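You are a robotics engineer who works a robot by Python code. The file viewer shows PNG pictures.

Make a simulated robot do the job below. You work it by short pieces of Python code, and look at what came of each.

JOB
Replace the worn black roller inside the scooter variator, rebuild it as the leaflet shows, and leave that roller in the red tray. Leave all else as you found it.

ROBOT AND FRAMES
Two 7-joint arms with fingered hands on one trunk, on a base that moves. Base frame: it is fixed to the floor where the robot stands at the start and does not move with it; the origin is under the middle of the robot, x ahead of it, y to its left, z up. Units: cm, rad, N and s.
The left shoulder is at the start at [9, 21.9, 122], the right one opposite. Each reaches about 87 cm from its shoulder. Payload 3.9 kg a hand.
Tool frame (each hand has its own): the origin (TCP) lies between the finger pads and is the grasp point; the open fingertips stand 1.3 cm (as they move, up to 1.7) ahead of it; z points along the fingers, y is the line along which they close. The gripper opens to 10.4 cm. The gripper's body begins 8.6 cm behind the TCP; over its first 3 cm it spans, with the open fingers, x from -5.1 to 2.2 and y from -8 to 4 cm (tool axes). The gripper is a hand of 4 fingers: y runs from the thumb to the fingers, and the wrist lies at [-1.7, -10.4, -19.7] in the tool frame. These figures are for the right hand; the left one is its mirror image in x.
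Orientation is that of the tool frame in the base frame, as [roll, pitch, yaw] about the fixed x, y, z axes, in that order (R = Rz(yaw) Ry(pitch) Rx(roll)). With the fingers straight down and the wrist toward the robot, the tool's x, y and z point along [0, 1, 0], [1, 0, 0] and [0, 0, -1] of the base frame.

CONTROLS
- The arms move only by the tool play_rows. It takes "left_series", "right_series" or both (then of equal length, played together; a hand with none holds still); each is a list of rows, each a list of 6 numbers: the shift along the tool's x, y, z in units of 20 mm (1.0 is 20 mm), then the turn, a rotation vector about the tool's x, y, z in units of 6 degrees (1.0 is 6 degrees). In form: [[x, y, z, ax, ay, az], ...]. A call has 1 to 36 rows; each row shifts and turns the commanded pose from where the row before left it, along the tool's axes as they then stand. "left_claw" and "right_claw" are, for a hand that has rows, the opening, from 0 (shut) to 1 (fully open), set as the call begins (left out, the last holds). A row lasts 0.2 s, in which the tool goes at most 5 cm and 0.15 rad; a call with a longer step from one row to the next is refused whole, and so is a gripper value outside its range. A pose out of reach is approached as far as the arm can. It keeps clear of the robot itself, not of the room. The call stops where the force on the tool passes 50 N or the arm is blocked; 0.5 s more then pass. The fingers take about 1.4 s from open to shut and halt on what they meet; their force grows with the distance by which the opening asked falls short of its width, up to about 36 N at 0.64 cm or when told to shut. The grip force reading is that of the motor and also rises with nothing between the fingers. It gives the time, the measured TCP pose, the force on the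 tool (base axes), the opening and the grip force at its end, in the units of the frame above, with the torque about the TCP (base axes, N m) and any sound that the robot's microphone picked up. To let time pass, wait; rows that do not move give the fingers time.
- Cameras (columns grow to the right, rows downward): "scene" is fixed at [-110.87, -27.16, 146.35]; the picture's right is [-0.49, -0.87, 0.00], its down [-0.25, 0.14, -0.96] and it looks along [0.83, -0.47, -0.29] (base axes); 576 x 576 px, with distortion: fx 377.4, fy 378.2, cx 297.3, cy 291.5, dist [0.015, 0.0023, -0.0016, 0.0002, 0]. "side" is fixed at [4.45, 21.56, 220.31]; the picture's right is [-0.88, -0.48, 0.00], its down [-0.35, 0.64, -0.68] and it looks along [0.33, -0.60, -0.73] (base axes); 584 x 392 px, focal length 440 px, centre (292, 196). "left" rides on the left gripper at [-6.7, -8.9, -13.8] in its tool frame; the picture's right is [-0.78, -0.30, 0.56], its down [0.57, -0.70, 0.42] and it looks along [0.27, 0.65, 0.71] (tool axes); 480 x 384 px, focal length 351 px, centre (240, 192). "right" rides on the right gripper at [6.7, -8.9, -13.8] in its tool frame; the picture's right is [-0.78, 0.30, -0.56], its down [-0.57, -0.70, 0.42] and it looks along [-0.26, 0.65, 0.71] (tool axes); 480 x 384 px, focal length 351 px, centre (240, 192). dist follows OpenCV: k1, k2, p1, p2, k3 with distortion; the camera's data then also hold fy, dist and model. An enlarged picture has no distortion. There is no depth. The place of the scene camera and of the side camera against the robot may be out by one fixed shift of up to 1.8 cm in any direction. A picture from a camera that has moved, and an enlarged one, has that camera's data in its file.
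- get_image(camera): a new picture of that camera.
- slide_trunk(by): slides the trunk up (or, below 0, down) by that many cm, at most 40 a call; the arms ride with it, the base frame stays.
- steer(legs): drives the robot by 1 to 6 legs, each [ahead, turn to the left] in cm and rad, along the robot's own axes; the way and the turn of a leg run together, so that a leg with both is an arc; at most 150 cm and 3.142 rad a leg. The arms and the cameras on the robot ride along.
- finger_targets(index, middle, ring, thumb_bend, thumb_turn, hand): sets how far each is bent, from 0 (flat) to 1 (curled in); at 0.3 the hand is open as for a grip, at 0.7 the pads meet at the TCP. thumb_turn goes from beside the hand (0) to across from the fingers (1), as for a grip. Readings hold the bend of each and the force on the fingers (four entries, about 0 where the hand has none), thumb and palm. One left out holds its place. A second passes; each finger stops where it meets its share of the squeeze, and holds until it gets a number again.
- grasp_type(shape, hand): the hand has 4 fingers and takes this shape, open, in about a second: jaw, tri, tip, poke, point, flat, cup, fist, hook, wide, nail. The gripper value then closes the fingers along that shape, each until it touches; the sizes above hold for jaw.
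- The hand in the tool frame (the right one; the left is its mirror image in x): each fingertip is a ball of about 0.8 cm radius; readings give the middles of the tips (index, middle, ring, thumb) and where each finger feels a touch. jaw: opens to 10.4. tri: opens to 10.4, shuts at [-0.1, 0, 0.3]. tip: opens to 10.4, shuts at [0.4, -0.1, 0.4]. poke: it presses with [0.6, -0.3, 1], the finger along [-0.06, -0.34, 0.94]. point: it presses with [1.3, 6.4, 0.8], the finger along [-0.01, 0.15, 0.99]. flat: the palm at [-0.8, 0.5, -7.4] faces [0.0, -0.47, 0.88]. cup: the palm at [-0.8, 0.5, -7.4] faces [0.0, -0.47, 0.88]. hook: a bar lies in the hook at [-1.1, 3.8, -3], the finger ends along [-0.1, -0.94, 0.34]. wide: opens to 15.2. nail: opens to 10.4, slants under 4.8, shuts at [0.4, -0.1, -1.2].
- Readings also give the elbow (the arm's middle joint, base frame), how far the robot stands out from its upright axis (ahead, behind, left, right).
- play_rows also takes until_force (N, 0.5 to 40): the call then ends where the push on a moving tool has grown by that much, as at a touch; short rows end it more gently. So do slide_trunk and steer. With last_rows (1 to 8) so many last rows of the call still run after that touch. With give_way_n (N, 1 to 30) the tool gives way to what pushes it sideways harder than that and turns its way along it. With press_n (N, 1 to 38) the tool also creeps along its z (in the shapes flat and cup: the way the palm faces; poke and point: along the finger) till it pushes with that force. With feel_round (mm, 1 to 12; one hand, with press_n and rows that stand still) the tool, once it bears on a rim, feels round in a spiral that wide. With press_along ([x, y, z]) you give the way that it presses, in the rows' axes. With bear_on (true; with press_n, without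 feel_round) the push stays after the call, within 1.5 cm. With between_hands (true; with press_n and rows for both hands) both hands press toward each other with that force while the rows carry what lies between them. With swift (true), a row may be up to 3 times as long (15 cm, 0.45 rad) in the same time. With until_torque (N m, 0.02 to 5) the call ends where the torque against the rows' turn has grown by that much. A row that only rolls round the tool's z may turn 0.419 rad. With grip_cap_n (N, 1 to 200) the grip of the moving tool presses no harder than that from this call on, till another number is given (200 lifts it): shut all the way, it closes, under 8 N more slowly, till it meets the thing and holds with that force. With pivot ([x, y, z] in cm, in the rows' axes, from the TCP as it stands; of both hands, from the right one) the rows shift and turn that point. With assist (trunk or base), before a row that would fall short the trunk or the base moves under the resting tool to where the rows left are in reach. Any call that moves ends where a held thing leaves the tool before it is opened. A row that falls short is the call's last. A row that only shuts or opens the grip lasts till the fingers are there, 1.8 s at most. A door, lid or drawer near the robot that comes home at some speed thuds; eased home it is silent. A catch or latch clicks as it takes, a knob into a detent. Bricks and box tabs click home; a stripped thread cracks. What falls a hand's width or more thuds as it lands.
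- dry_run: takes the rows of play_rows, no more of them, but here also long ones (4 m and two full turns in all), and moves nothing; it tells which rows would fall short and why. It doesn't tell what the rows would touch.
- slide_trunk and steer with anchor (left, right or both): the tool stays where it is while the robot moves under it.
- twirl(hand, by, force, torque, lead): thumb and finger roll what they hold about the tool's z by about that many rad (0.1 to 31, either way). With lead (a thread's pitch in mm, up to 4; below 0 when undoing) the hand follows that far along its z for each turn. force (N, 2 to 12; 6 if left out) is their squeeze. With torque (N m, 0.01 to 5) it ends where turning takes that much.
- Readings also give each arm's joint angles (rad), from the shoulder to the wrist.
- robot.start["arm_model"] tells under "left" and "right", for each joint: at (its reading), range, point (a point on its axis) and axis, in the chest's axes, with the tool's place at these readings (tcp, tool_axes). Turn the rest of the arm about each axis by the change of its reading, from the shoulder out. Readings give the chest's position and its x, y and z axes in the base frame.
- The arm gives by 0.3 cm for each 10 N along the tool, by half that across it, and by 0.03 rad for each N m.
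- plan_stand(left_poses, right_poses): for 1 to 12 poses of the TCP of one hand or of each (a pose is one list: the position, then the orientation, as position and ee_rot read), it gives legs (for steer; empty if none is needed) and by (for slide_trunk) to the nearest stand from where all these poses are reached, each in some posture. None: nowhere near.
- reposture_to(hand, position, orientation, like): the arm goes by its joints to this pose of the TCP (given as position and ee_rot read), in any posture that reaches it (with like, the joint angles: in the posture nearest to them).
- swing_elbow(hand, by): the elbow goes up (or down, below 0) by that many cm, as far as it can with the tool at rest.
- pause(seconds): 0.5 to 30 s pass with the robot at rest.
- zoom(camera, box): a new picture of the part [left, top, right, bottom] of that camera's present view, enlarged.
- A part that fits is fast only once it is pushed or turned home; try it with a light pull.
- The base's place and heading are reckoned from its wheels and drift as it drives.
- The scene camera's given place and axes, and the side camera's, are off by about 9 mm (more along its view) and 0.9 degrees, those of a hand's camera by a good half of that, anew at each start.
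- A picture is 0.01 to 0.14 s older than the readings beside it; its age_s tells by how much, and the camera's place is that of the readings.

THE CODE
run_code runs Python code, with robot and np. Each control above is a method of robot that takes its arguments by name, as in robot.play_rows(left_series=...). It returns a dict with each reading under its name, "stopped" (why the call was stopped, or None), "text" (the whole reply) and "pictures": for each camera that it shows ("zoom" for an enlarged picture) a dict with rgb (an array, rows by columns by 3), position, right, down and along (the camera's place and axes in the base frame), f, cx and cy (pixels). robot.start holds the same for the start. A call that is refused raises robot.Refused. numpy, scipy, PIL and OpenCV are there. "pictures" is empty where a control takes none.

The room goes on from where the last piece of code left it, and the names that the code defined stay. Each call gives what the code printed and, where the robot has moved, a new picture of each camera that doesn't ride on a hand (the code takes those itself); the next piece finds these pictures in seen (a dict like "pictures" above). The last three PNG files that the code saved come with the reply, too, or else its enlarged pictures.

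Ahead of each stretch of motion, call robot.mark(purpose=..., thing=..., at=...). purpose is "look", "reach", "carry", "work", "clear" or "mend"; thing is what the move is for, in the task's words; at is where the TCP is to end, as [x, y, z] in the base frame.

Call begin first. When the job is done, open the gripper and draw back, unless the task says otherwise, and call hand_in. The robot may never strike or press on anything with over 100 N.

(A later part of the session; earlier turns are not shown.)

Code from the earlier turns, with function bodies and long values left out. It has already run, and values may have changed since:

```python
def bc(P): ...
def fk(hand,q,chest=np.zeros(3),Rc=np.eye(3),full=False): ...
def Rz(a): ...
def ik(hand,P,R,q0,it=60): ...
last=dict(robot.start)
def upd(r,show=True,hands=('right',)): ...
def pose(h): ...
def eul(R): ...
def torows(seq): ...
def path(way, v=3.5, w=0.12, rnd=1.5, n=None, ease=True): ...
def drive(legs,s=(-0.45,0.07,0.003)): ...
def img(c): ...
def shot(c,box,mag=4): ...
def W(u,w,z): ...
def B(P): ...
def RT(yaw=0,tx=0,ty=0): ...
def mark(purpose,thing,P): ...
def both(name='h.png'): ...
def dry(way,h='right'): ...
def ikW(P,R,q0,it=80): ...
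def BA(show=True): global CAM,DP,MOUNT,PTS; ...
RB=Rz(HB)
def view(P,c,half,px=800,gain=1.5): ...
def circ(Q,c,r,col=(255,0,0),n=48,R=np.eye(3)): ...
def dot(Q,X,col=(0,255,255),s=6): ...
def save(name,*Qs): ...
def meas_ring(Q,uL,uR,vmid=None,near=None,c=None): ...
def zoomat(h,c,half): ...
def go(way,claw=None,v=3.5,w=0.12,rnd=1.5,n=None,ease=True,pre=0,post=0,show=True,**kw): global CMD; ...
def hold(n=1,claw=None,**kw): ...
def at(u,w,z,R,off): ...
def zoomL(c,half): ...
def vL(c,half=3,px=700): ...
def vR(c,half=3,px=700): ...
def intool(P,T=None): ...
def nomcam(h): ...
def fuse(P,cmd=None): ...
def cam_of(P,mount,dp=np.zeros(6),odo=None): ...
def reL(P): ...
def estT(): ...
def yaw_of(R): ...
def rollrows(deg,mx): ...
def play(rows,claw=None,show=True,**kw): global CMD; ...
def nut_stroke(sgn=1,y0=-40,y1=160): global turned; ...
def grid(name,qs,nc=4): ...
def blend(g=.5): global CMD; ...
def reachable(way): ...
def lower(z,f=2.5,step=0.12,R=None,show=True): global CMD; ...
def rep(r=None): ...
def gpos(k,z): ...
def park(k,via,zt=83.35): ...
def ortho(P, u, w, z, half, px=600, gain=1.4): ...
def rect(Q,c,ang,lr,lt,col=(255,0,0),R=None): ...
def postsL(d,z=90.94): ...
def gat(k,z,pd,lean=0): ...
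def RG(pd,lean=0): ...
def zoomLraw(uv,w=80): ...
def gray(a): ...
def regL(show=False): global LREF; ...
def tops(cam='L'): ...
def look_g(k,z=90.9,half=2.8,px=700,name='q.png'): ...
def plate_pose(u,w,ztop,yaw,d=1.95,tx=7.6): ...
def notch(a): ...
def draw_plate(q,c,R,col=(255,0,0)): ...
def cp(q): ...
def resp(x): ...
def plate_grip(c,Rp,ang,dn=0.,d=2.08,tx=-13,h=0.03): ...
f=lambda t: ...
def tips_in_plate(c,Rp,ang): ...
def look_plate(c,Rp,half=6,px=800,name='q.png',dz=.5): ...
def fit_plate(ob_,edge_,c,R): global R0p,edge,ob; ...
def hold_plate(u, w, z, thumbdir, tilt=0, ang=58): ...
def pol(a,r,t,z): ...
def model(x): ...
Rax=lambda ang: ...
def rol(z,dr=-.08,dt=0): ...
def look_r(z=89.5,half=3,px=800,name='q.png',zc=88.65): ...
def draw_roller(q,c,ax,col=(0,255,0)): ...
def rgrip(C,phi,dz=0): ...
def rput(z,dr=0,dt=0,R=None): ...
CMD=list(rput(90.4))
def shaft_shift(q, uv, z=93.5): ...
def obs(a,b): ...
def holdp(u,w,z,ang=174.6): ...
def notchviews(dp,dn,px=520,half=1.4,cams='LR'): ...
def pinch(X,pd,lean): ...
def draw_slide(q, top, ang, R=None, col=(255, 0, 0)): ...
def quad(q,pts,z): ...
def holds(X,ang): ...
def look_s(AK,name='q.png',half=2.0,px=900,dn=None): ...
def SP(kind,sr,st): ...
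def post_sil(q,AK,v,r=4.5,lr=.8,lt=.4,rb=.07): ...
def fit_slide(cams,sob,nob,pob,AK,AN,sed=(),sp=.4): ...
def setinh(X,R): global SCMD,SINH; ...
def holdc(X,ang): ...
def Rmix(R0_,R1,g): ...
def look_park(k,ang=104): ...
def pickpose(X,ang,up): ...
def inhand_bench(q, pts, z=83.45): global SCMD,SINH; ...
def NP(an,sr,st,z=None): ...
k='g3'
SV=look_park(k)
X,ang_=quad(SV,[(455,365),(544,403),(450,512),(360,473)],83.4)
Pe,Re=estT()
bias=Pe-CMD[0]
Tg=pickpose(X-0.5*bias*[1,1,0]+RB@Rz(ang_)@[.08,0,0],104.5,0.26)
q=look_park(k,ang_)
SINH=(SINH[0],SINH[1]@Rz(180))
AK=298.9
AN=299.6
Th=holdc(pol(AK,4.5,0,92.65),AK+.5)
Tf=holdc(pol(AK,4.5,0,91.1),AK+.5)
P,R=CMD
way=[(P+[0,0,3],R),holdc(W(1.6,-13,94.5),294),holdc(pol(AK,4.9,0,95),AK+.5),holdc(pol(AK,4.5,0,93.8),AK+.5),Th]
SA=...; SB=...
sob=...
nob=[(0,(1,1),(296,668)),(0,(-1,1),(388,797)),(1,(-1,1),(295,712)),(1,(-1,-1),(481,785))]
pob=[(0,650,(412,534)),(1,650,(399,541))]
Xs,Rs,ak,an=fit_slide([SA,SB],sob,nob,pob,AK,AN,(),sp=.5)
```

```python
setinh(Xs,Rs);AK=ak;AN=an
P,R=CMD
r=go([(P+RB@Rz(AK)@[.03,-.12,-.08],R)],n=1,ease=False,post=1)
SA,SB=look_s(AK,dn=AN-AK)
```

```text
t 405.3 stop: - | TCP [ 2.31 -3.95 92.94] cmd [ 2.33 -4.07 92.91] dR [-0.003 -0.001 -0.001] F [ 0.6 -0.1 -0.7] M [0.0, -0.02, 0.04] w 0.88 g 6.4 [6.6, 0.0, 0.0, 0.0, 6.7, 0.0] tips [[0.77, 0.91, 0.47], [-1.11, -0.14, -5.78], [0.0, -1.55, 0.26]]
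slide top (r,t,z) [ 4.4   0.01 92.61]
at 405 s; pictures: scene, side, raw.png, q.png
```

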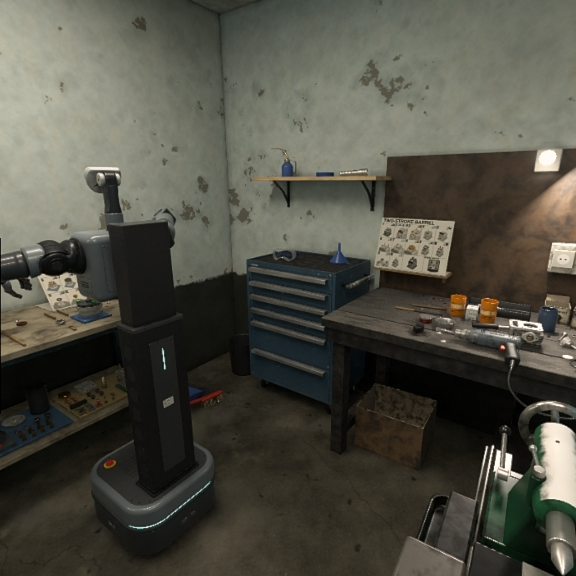

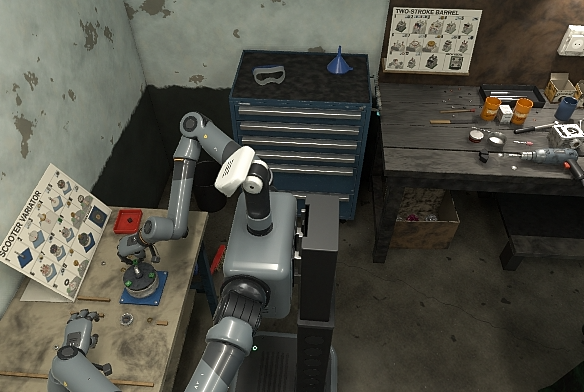

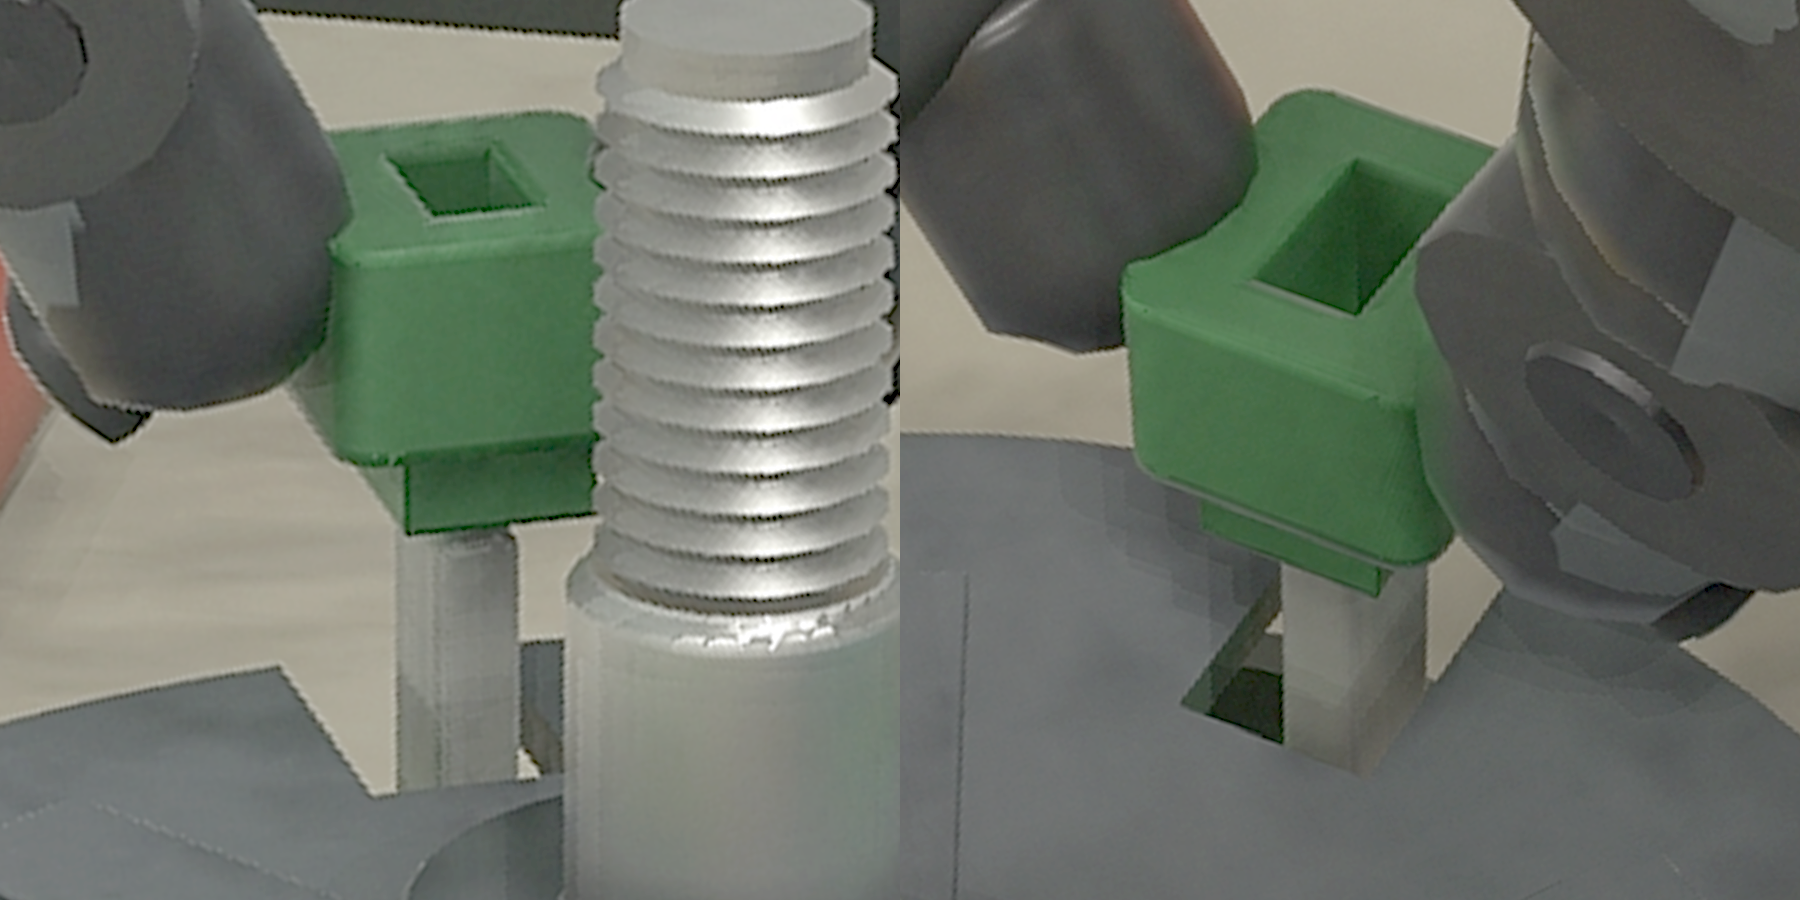

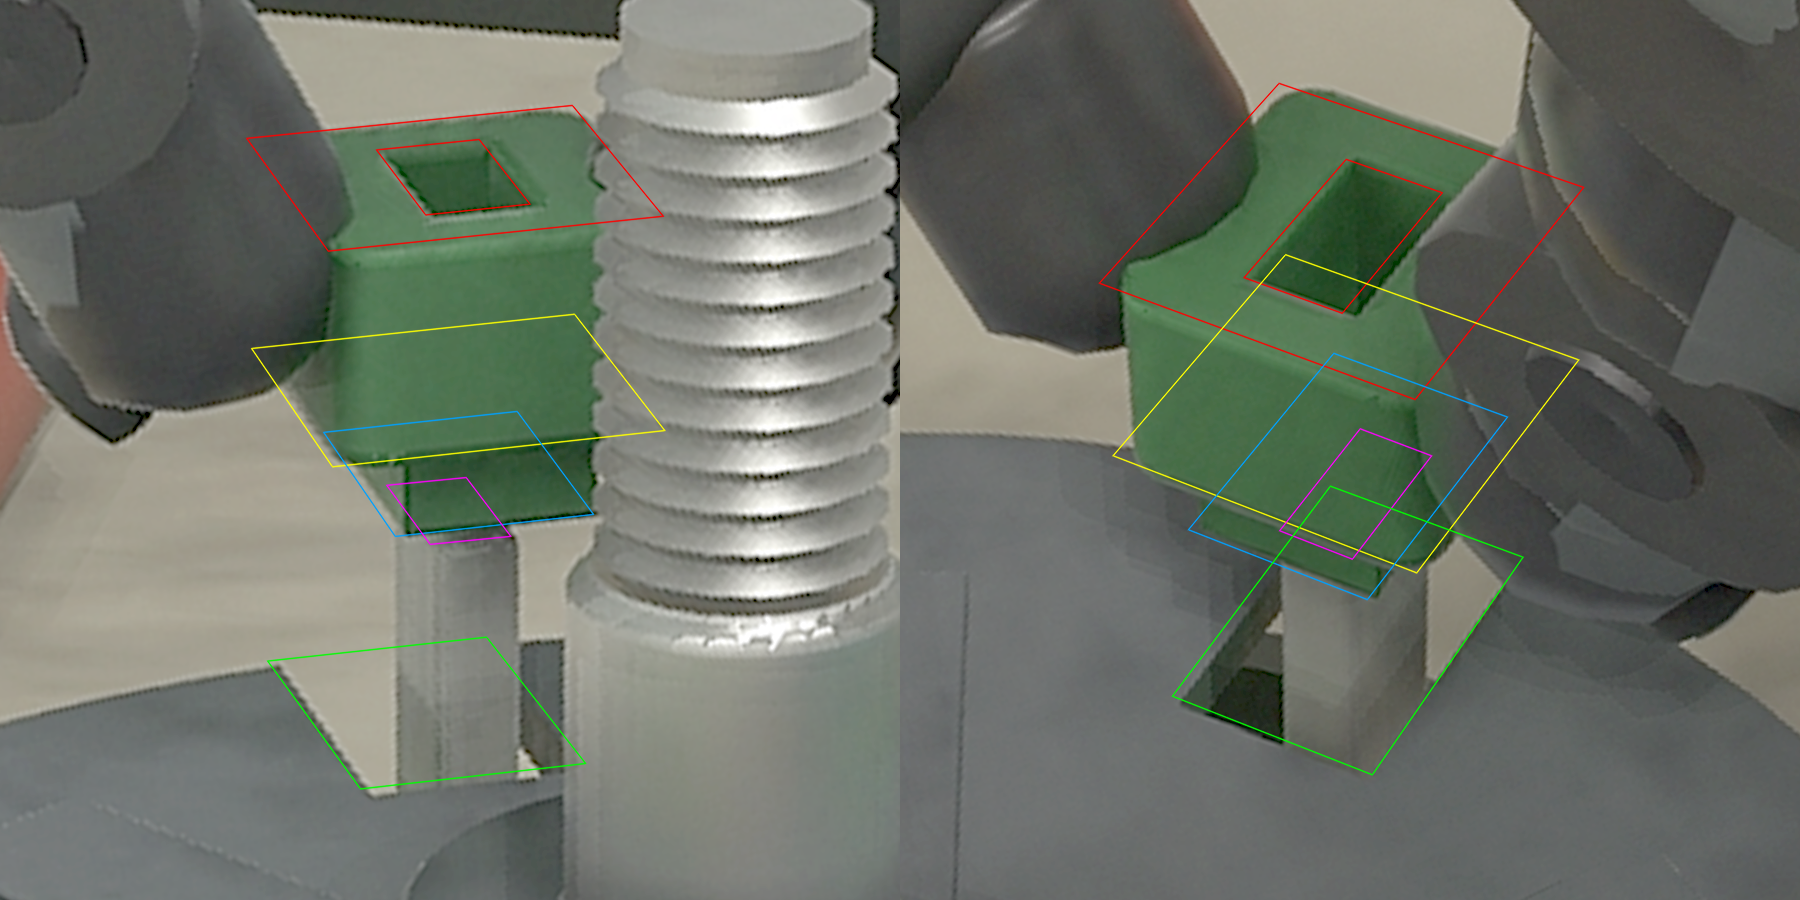

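```python
sob=[(0,('h',1,1),(383,153)),(0,('h',1,-1),(492,144)),(0,('h',-1,1),(431,219)),(0,('h',-1,-1),(544,209)),(0,('s',-1,1),(407,535)),
 (1,('h',1,1),(455,158)),(1,('h',-1,-1),(458,318)),(1,('h',-1,1),(348,281)),(1,('s',-1,1),(303,530)),(1,('s',-1,-1),(479,597))]
nob=[(0,(1,1),(280,667)),(0,(-1,1),(372,797)),(1,(-1,1),(280,705)),(1,(-1,-1),(466,777))]
pob=[(0,650,(396,519)),(1,650,(383,526))]
Xs,Rs,ak,an=fit_slide([SA,SB],sob,nob,pob,AK,AN,(),sp=.3)
```

```text
res [-0.6  0.   0.3 -0.9  0.3  0.3  0.4 -0.4  0.   1.3 -0.3  0.5 -0.6 -0.   1.1 -0.6  0.2 -0.4 -0.6 -0.1  0.5 -0.1  0.7 -0.6 -2.  -0.1 -0.1  1.  -1.2  0.1 -0.
  1.3]
cam [ 0.02  0.03  0.01 -0.06  0.01  0.06] post 298.56 notch 299.57
top [ 4.449 -0.016 92.577] bottom [ 4.46  -0.04  91.178] rot(deg; r,t,z) [-1.  -0.4 -0.6] sd [0.016 0.017 0.014 0.007 0.008 0.009]
at 405 s; pictures: q.png
```

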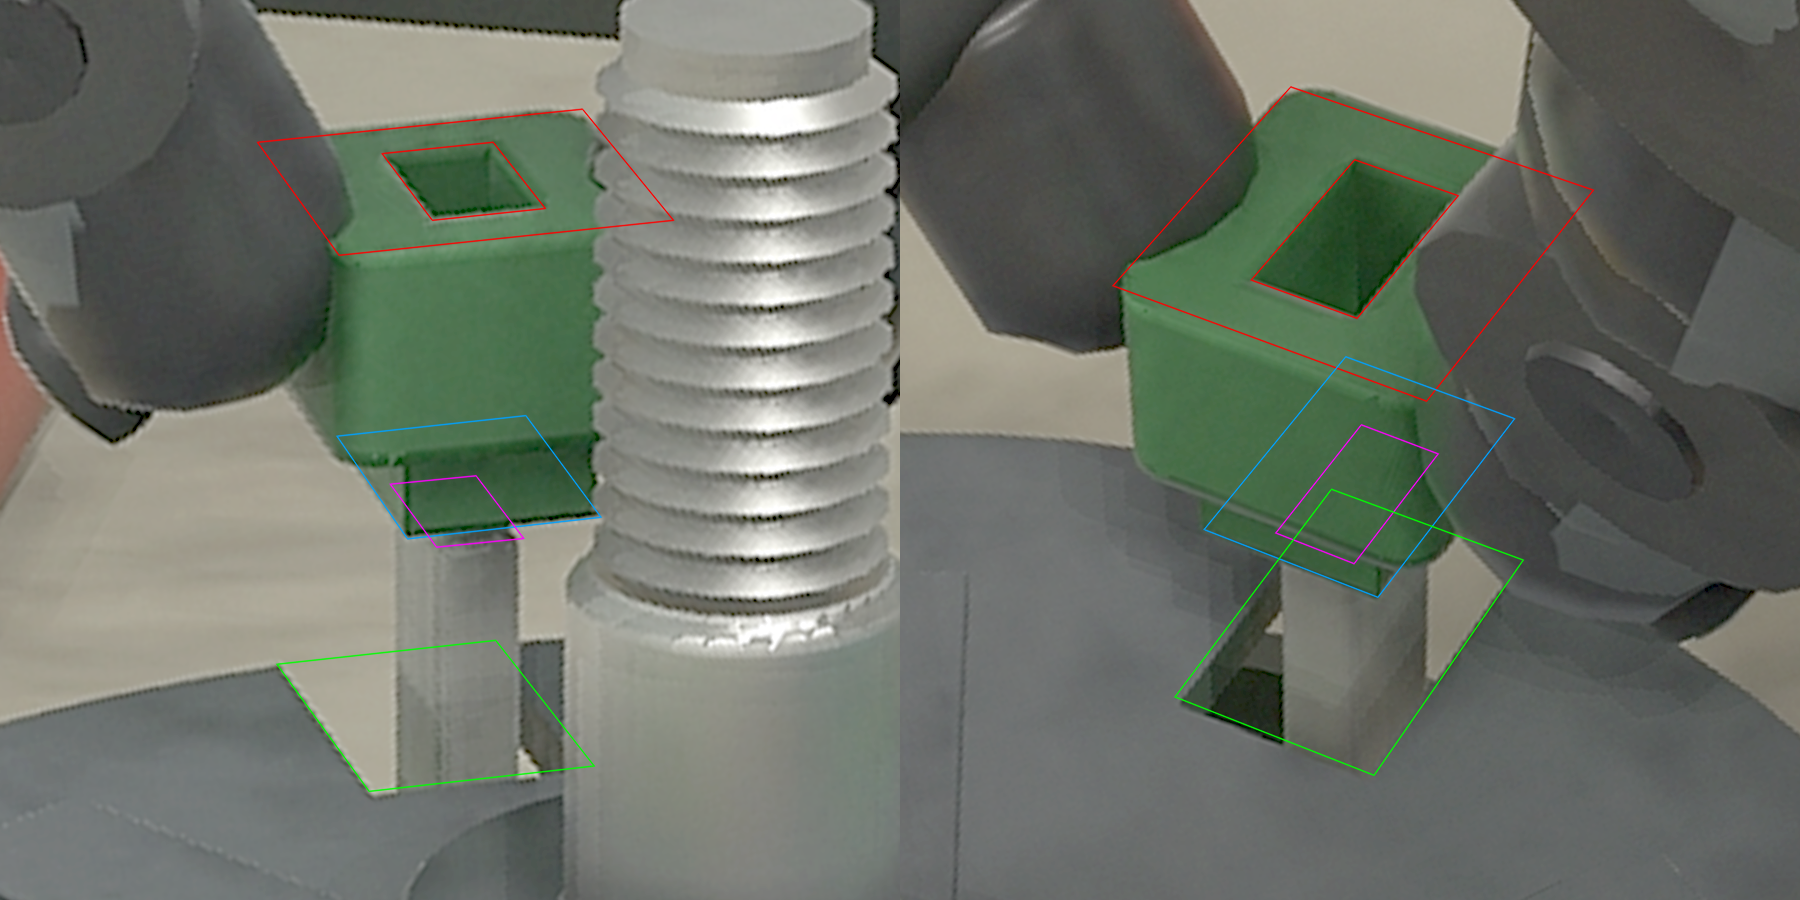

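```python
setinh(Xs,Rs);AK=ak;AN=an
P,R=CMD;Rk=RB@Rz(AK)
ds=[(.03,.04,-.08),(0,0,-.13),(0,0,-.13),(0,0,-.13),(0,.03,-.15),(0,.04,-.17),(0,.03,-.17),(0,0,-.1)]
r=play([[float(a) for a in np.r_[R.T@Rk@d/2,0,0,0]] for d in ds],until_force=2.5)
SA,SB=look_s(AK,dn=AN-AK)
```

```text
t 407.3 stop: - | TCP [ 2.5  -3.94 91.79] cmd [ 2.47 -4.02 91.85] dR [-0.003 -0.001  0.   ] F [-0.8 -0.1  0.6] M [0.02, 0.01, 0.0] w 0.88 g 5.7 [6.4, 0.1, 0.0, 0.1, 6.8, 0.0] tips [[0.77, 0.91, 0.47], [-1.11, -0.14, -5.78], [0.0, -1.55, 0.26]]
slide top (r,t,z) [ 4.54  0.16 91.42]
at 407 s; pictures: scene, side, raw.png, q.png
```

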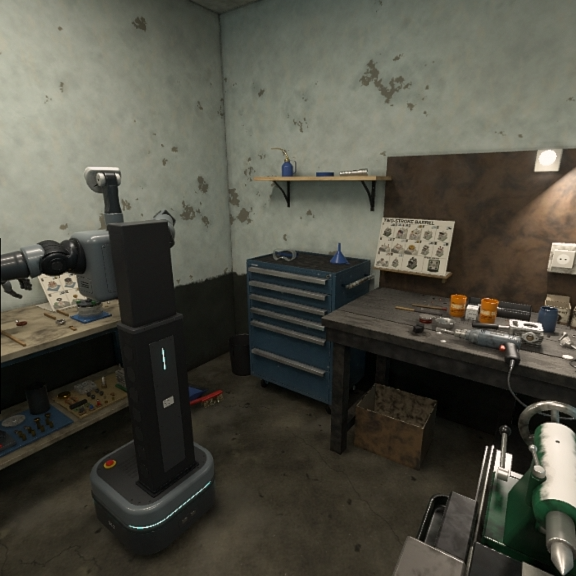

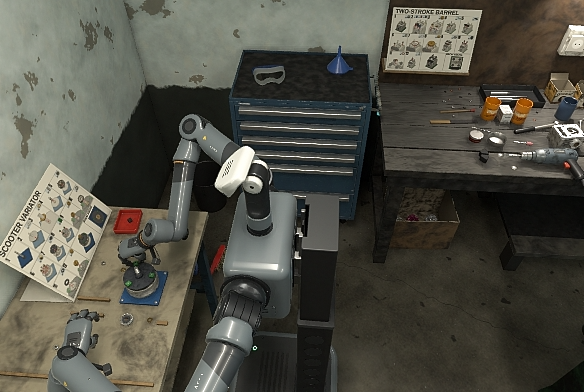

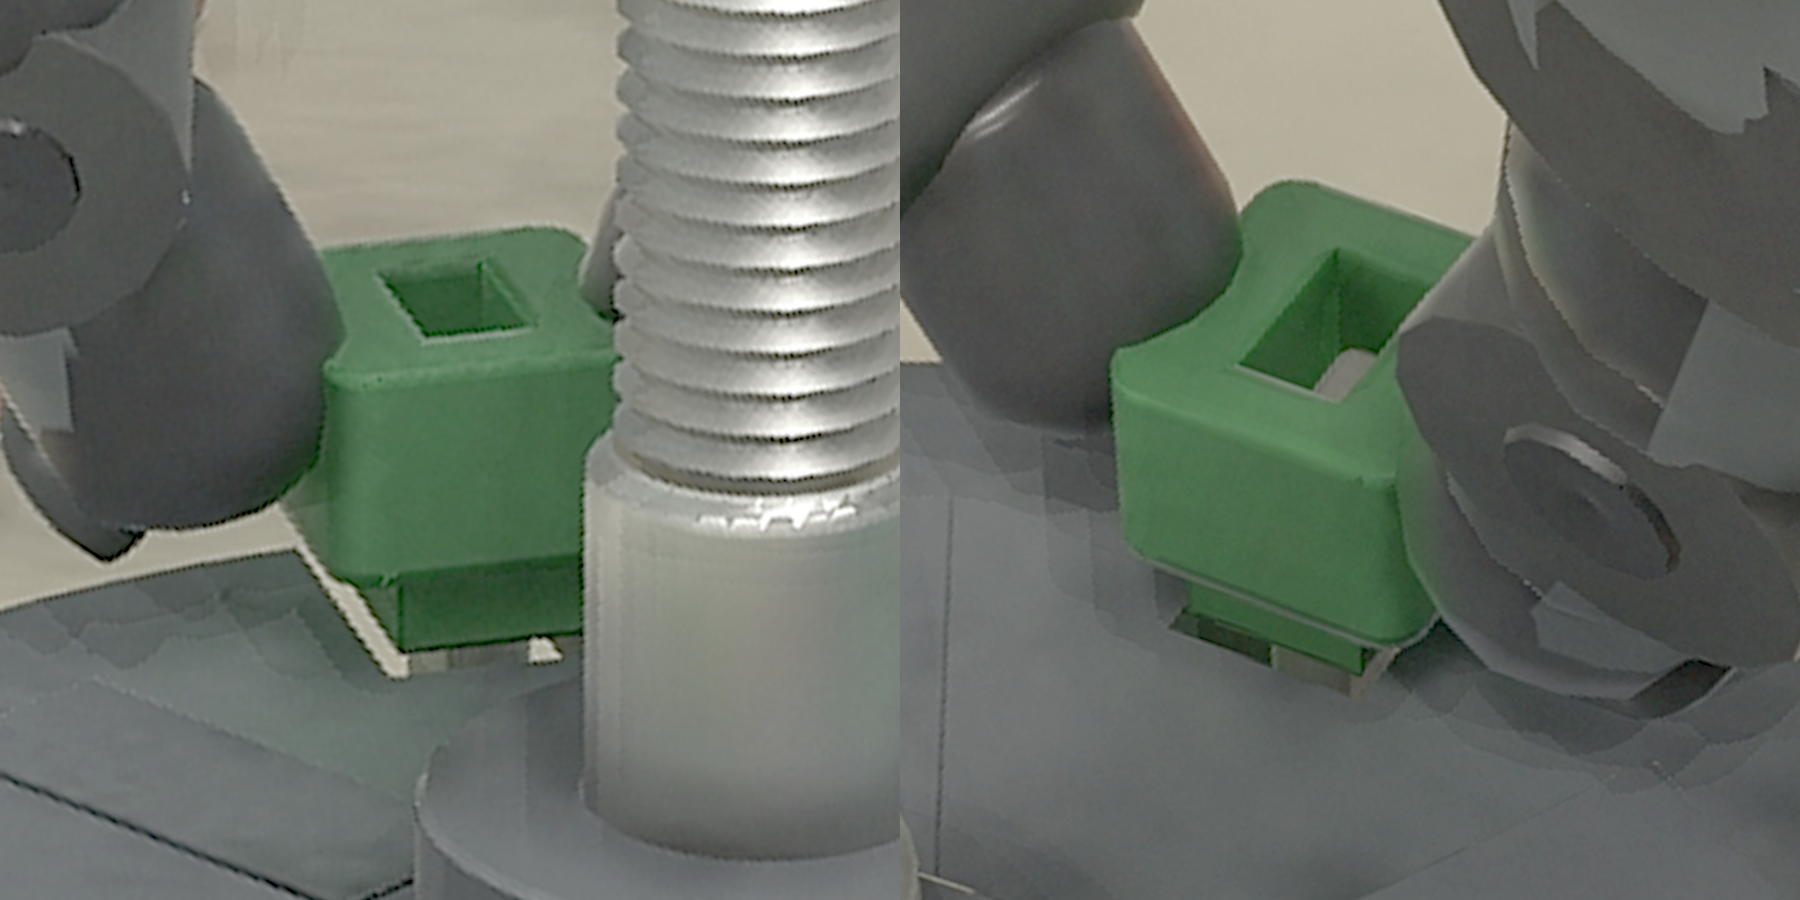

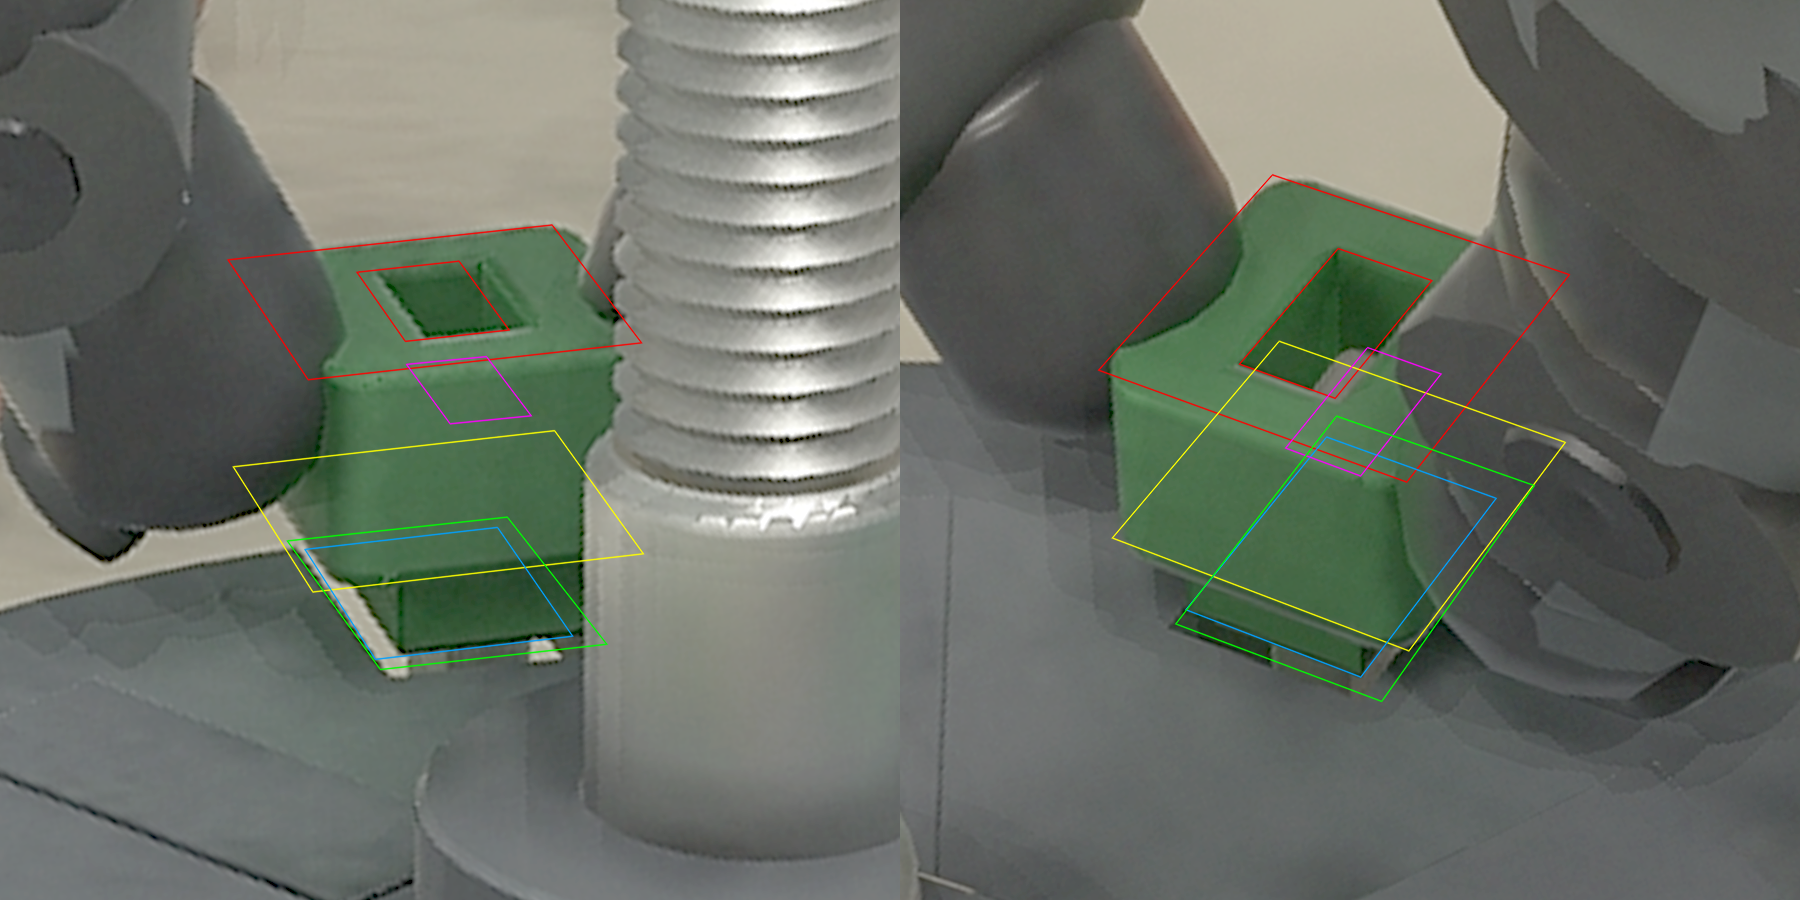

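```python
sob=[(0,('h',1,1),(377,270)),(0,('h',1,-1),(485,260)),(0,('h',-1,1),(422,342)),(0,('h',-1,-1),(534,329)),(0,('s',-1,1),(401,652)),
 (1,('h',1,1),(437,248)),(1,('h',-1,-1),(440,403)),(1,('h',-1,1),(334,366)),(1,('s',-1,1),(290,609)),(1,('s',-1,-1),(461,675))]
nob=[(0,(1,1),(296,549)),(0,(-1,1),(390,678)),(1,(-1,1),(267,627)),(1,(-1,-1),(459,699))]
Xs,Rs,ak,an=fit_slide([SA,SB],sob,nob,[],AK,AN,(),sp=.3)
print('bottom vs notch',np.round(B(Xs-1.4*Rs[:,2])@Rz(an),3),[np.round(B(Xs+Rs@SP('s',i,j))@Rz(an),2).tolist() for i in(1,-1) for j in(1,-1)])
```

```text
res [-0.8  0.   0.4 -0.8  0.4 -0.4  0.8 -0.2 -0.7  1.8  0.1 -0.2 -0.6 -0.3  0.5 -0.4  0.3  0.3 -0.2  0.3 -0.  -0.3 -0.2 -0.3 -0.9 -0.1  0.8  0.6]
cam [-0.    0.02  0.02 -0.09 -0.03  0.05] post 298.56 notch 299.59
top [ 4.5    0.076 91.446] bottom [ 4.509  0.046 90.046] rot(deg; r,t,z) [-1.2 -0.4 -1. ] sd [0.027 0.026 0.017 0.007 0.008 0.009]
bottom vs notch [ 4.509 -0.035 90.046] [[5.16, 0.38, 90.04], [5.13, -0.5, 90.06], [3.88, 0.43, 90.03], [3.85, -0.45, 90.05]]
at 407 s; pictures: q.png
```

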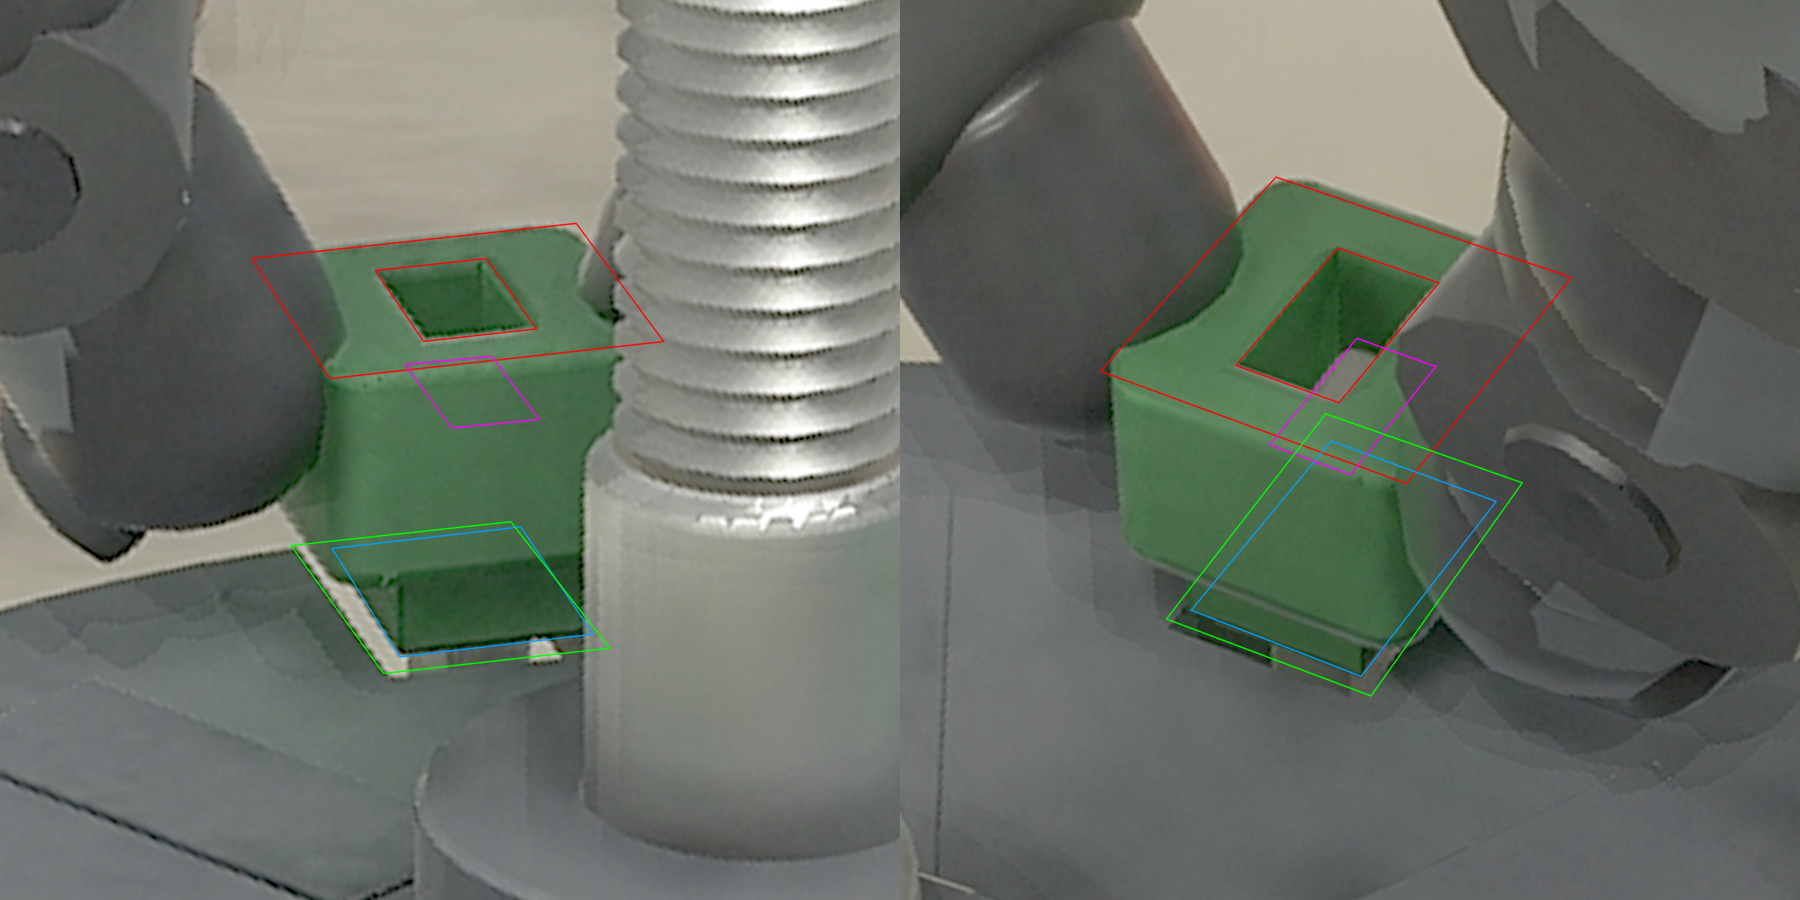

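```python
setinh(Xs,Rs);AN=an
P,R=CMD;Rk=RB@Rz(AN)
ds=[(0,.085,0),(0,0,0),(0,0,-.11),(0,0,-.12),(0,0,-.12)]
r=play([[float(a) for a in np.r_[R.T@Rk@d/2,0,0,0]] for d in ds],until_force=3.5)
SA,SB=look_s(AK,dn=AN-AK)
```

```text
t 408.7 stop: - | TCP [ 2.59 -3.99 91.57] cmd [ 2.54 -3.98 91.5 ] dR [-0.002 -0.003 -0.001] F [-0.1 -1.2  2.5] M [0.04, 0.01, -0.01] w 0.89 g 5.7 [6.7, 0.1, 0.0, 0.0, 7.2, 0.0] tips [[0.77, 0.91, 0.47], [-1.11, -0.14, -5.78], [0.0, -1.55, 0.26]]
slide top (r,t,z) [ 4.58  0.13 91.23]
at 409 s; pictures: scene, side, raw.png, q.png
```

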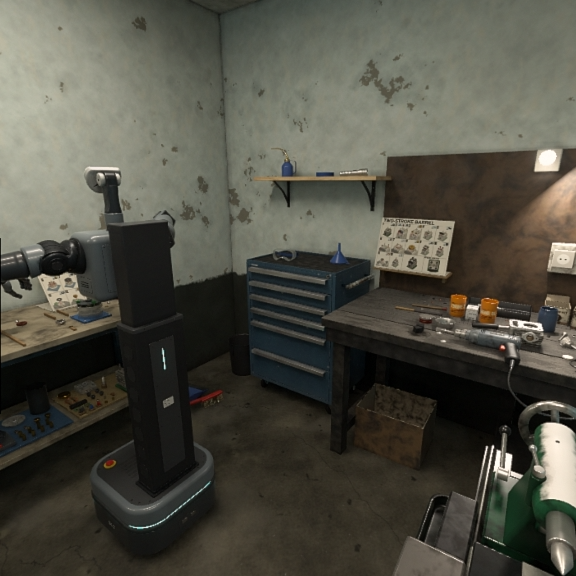

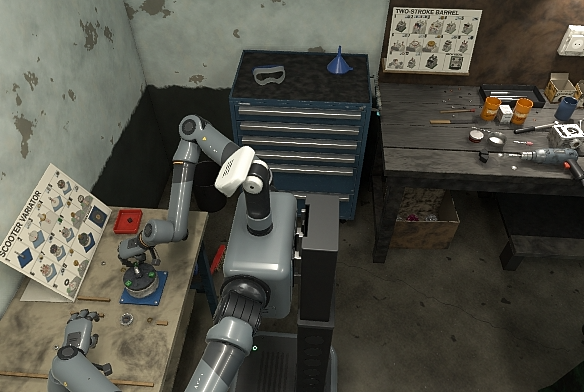

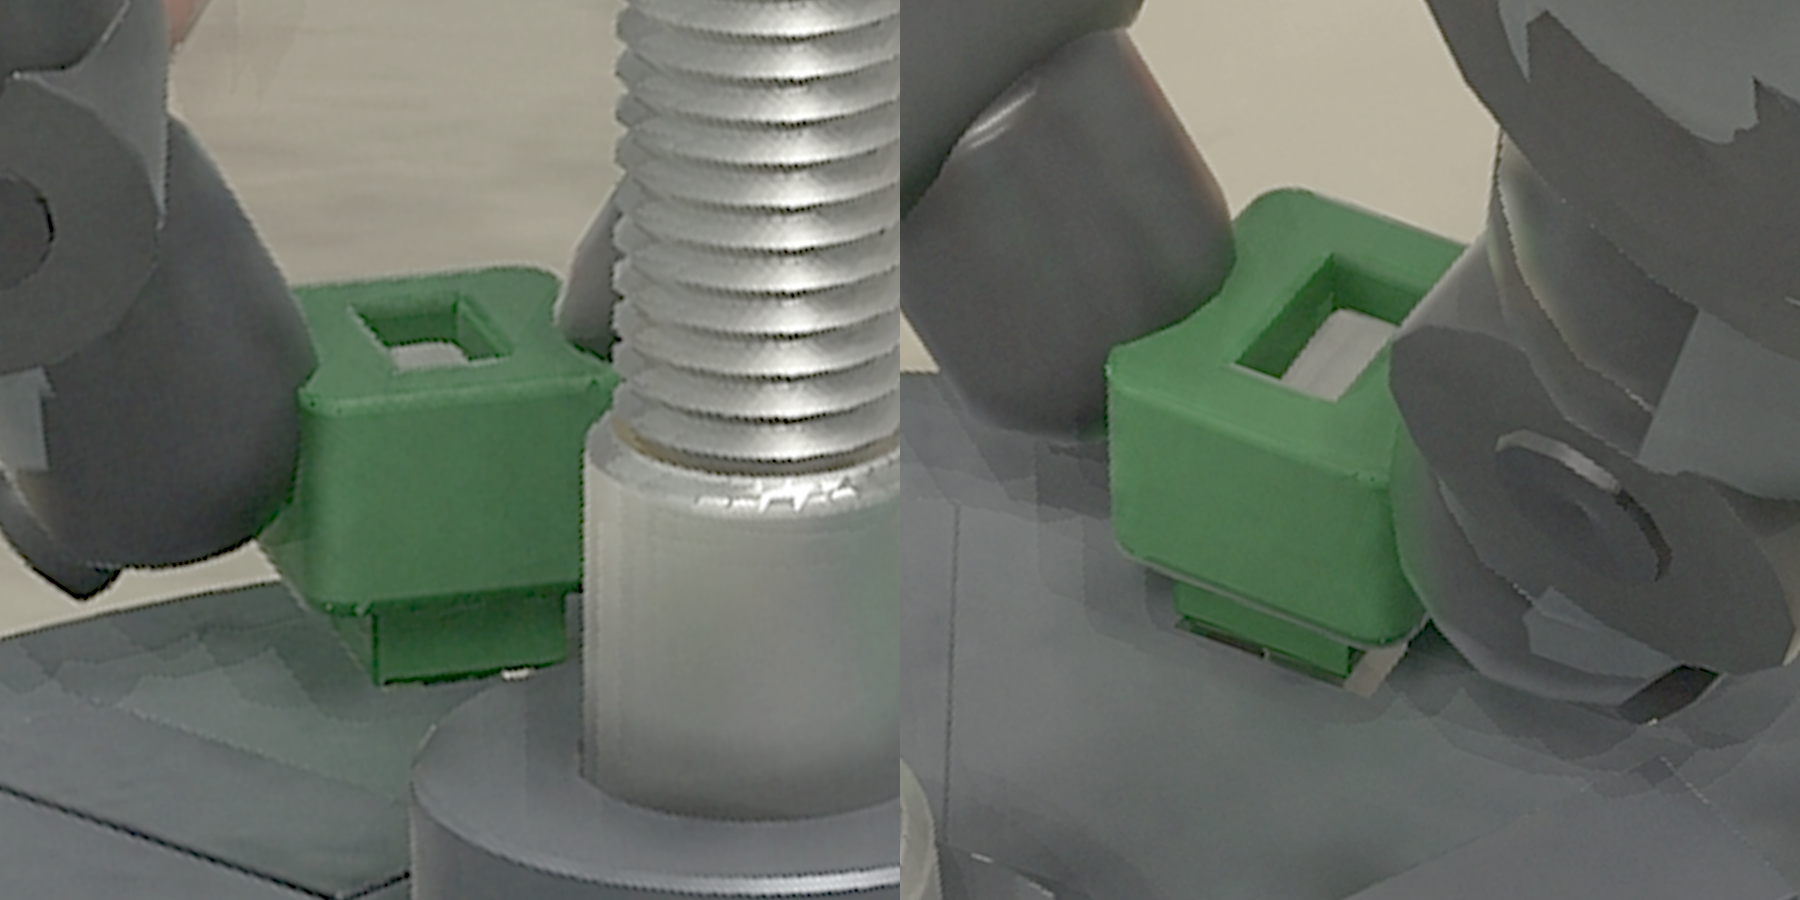

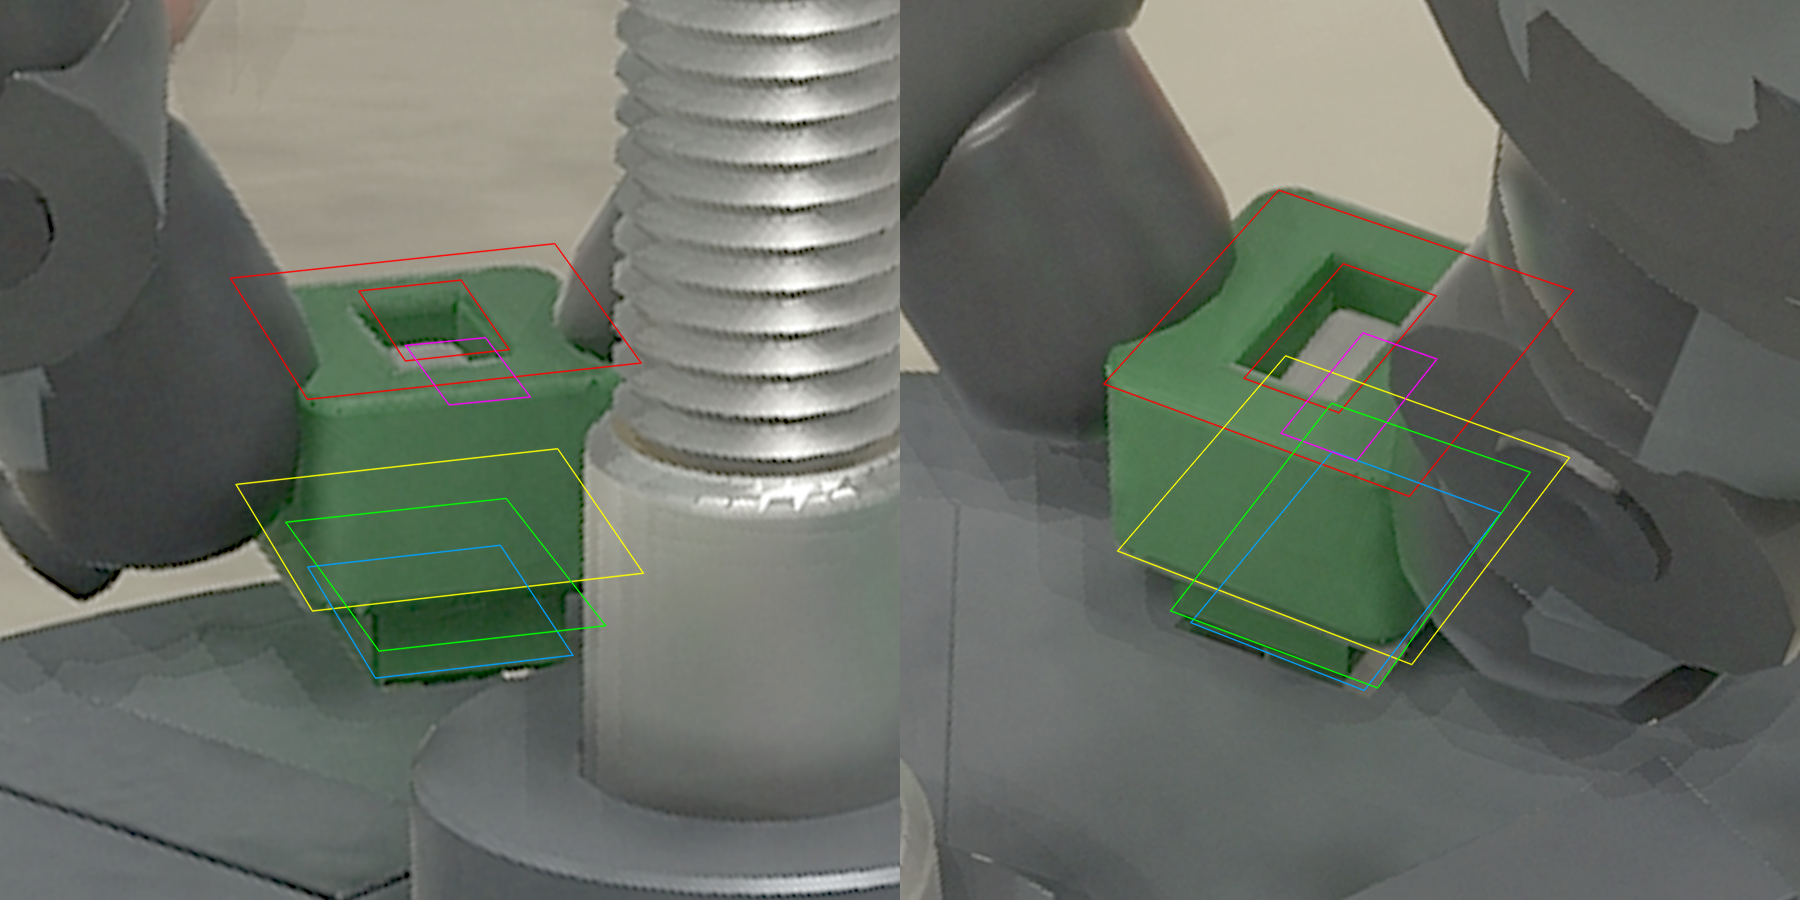

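```python
P,R=CMD;Rk=RB@Rz(AN)
ds=[(0,-.04,0),(0,-.045,0),(0,0,0)]
r=play([[float(a) for a in np.r_[R.T@Rk@d/2,0,0,0]] for d in ds])
SA,SB=look_s(AK,dn=AN-AK)
```

```text
t 409.7 stop: - | TCP [ 2.6  -4.03 91.52] cmd [ 2.47 -4.02 91.5 ] dR [-0.003 -0.002 -0.001] F [0.3 0.9 2.2] M [0.0, 0.02, -0.04] w 0.89 g 6.1 [6.9, 0.1, 0.1, 0.0, 6.5, 0.0] tips [[0.77, 0.91, 0.47], [-1.11, -0.14, -5.78], [0.0, -1.55, 0.26]]
slide top (r,t,z) [ 4.62  0.12 91.18]
at 410 s; pictures: scene, side, raw.png, q.png
```

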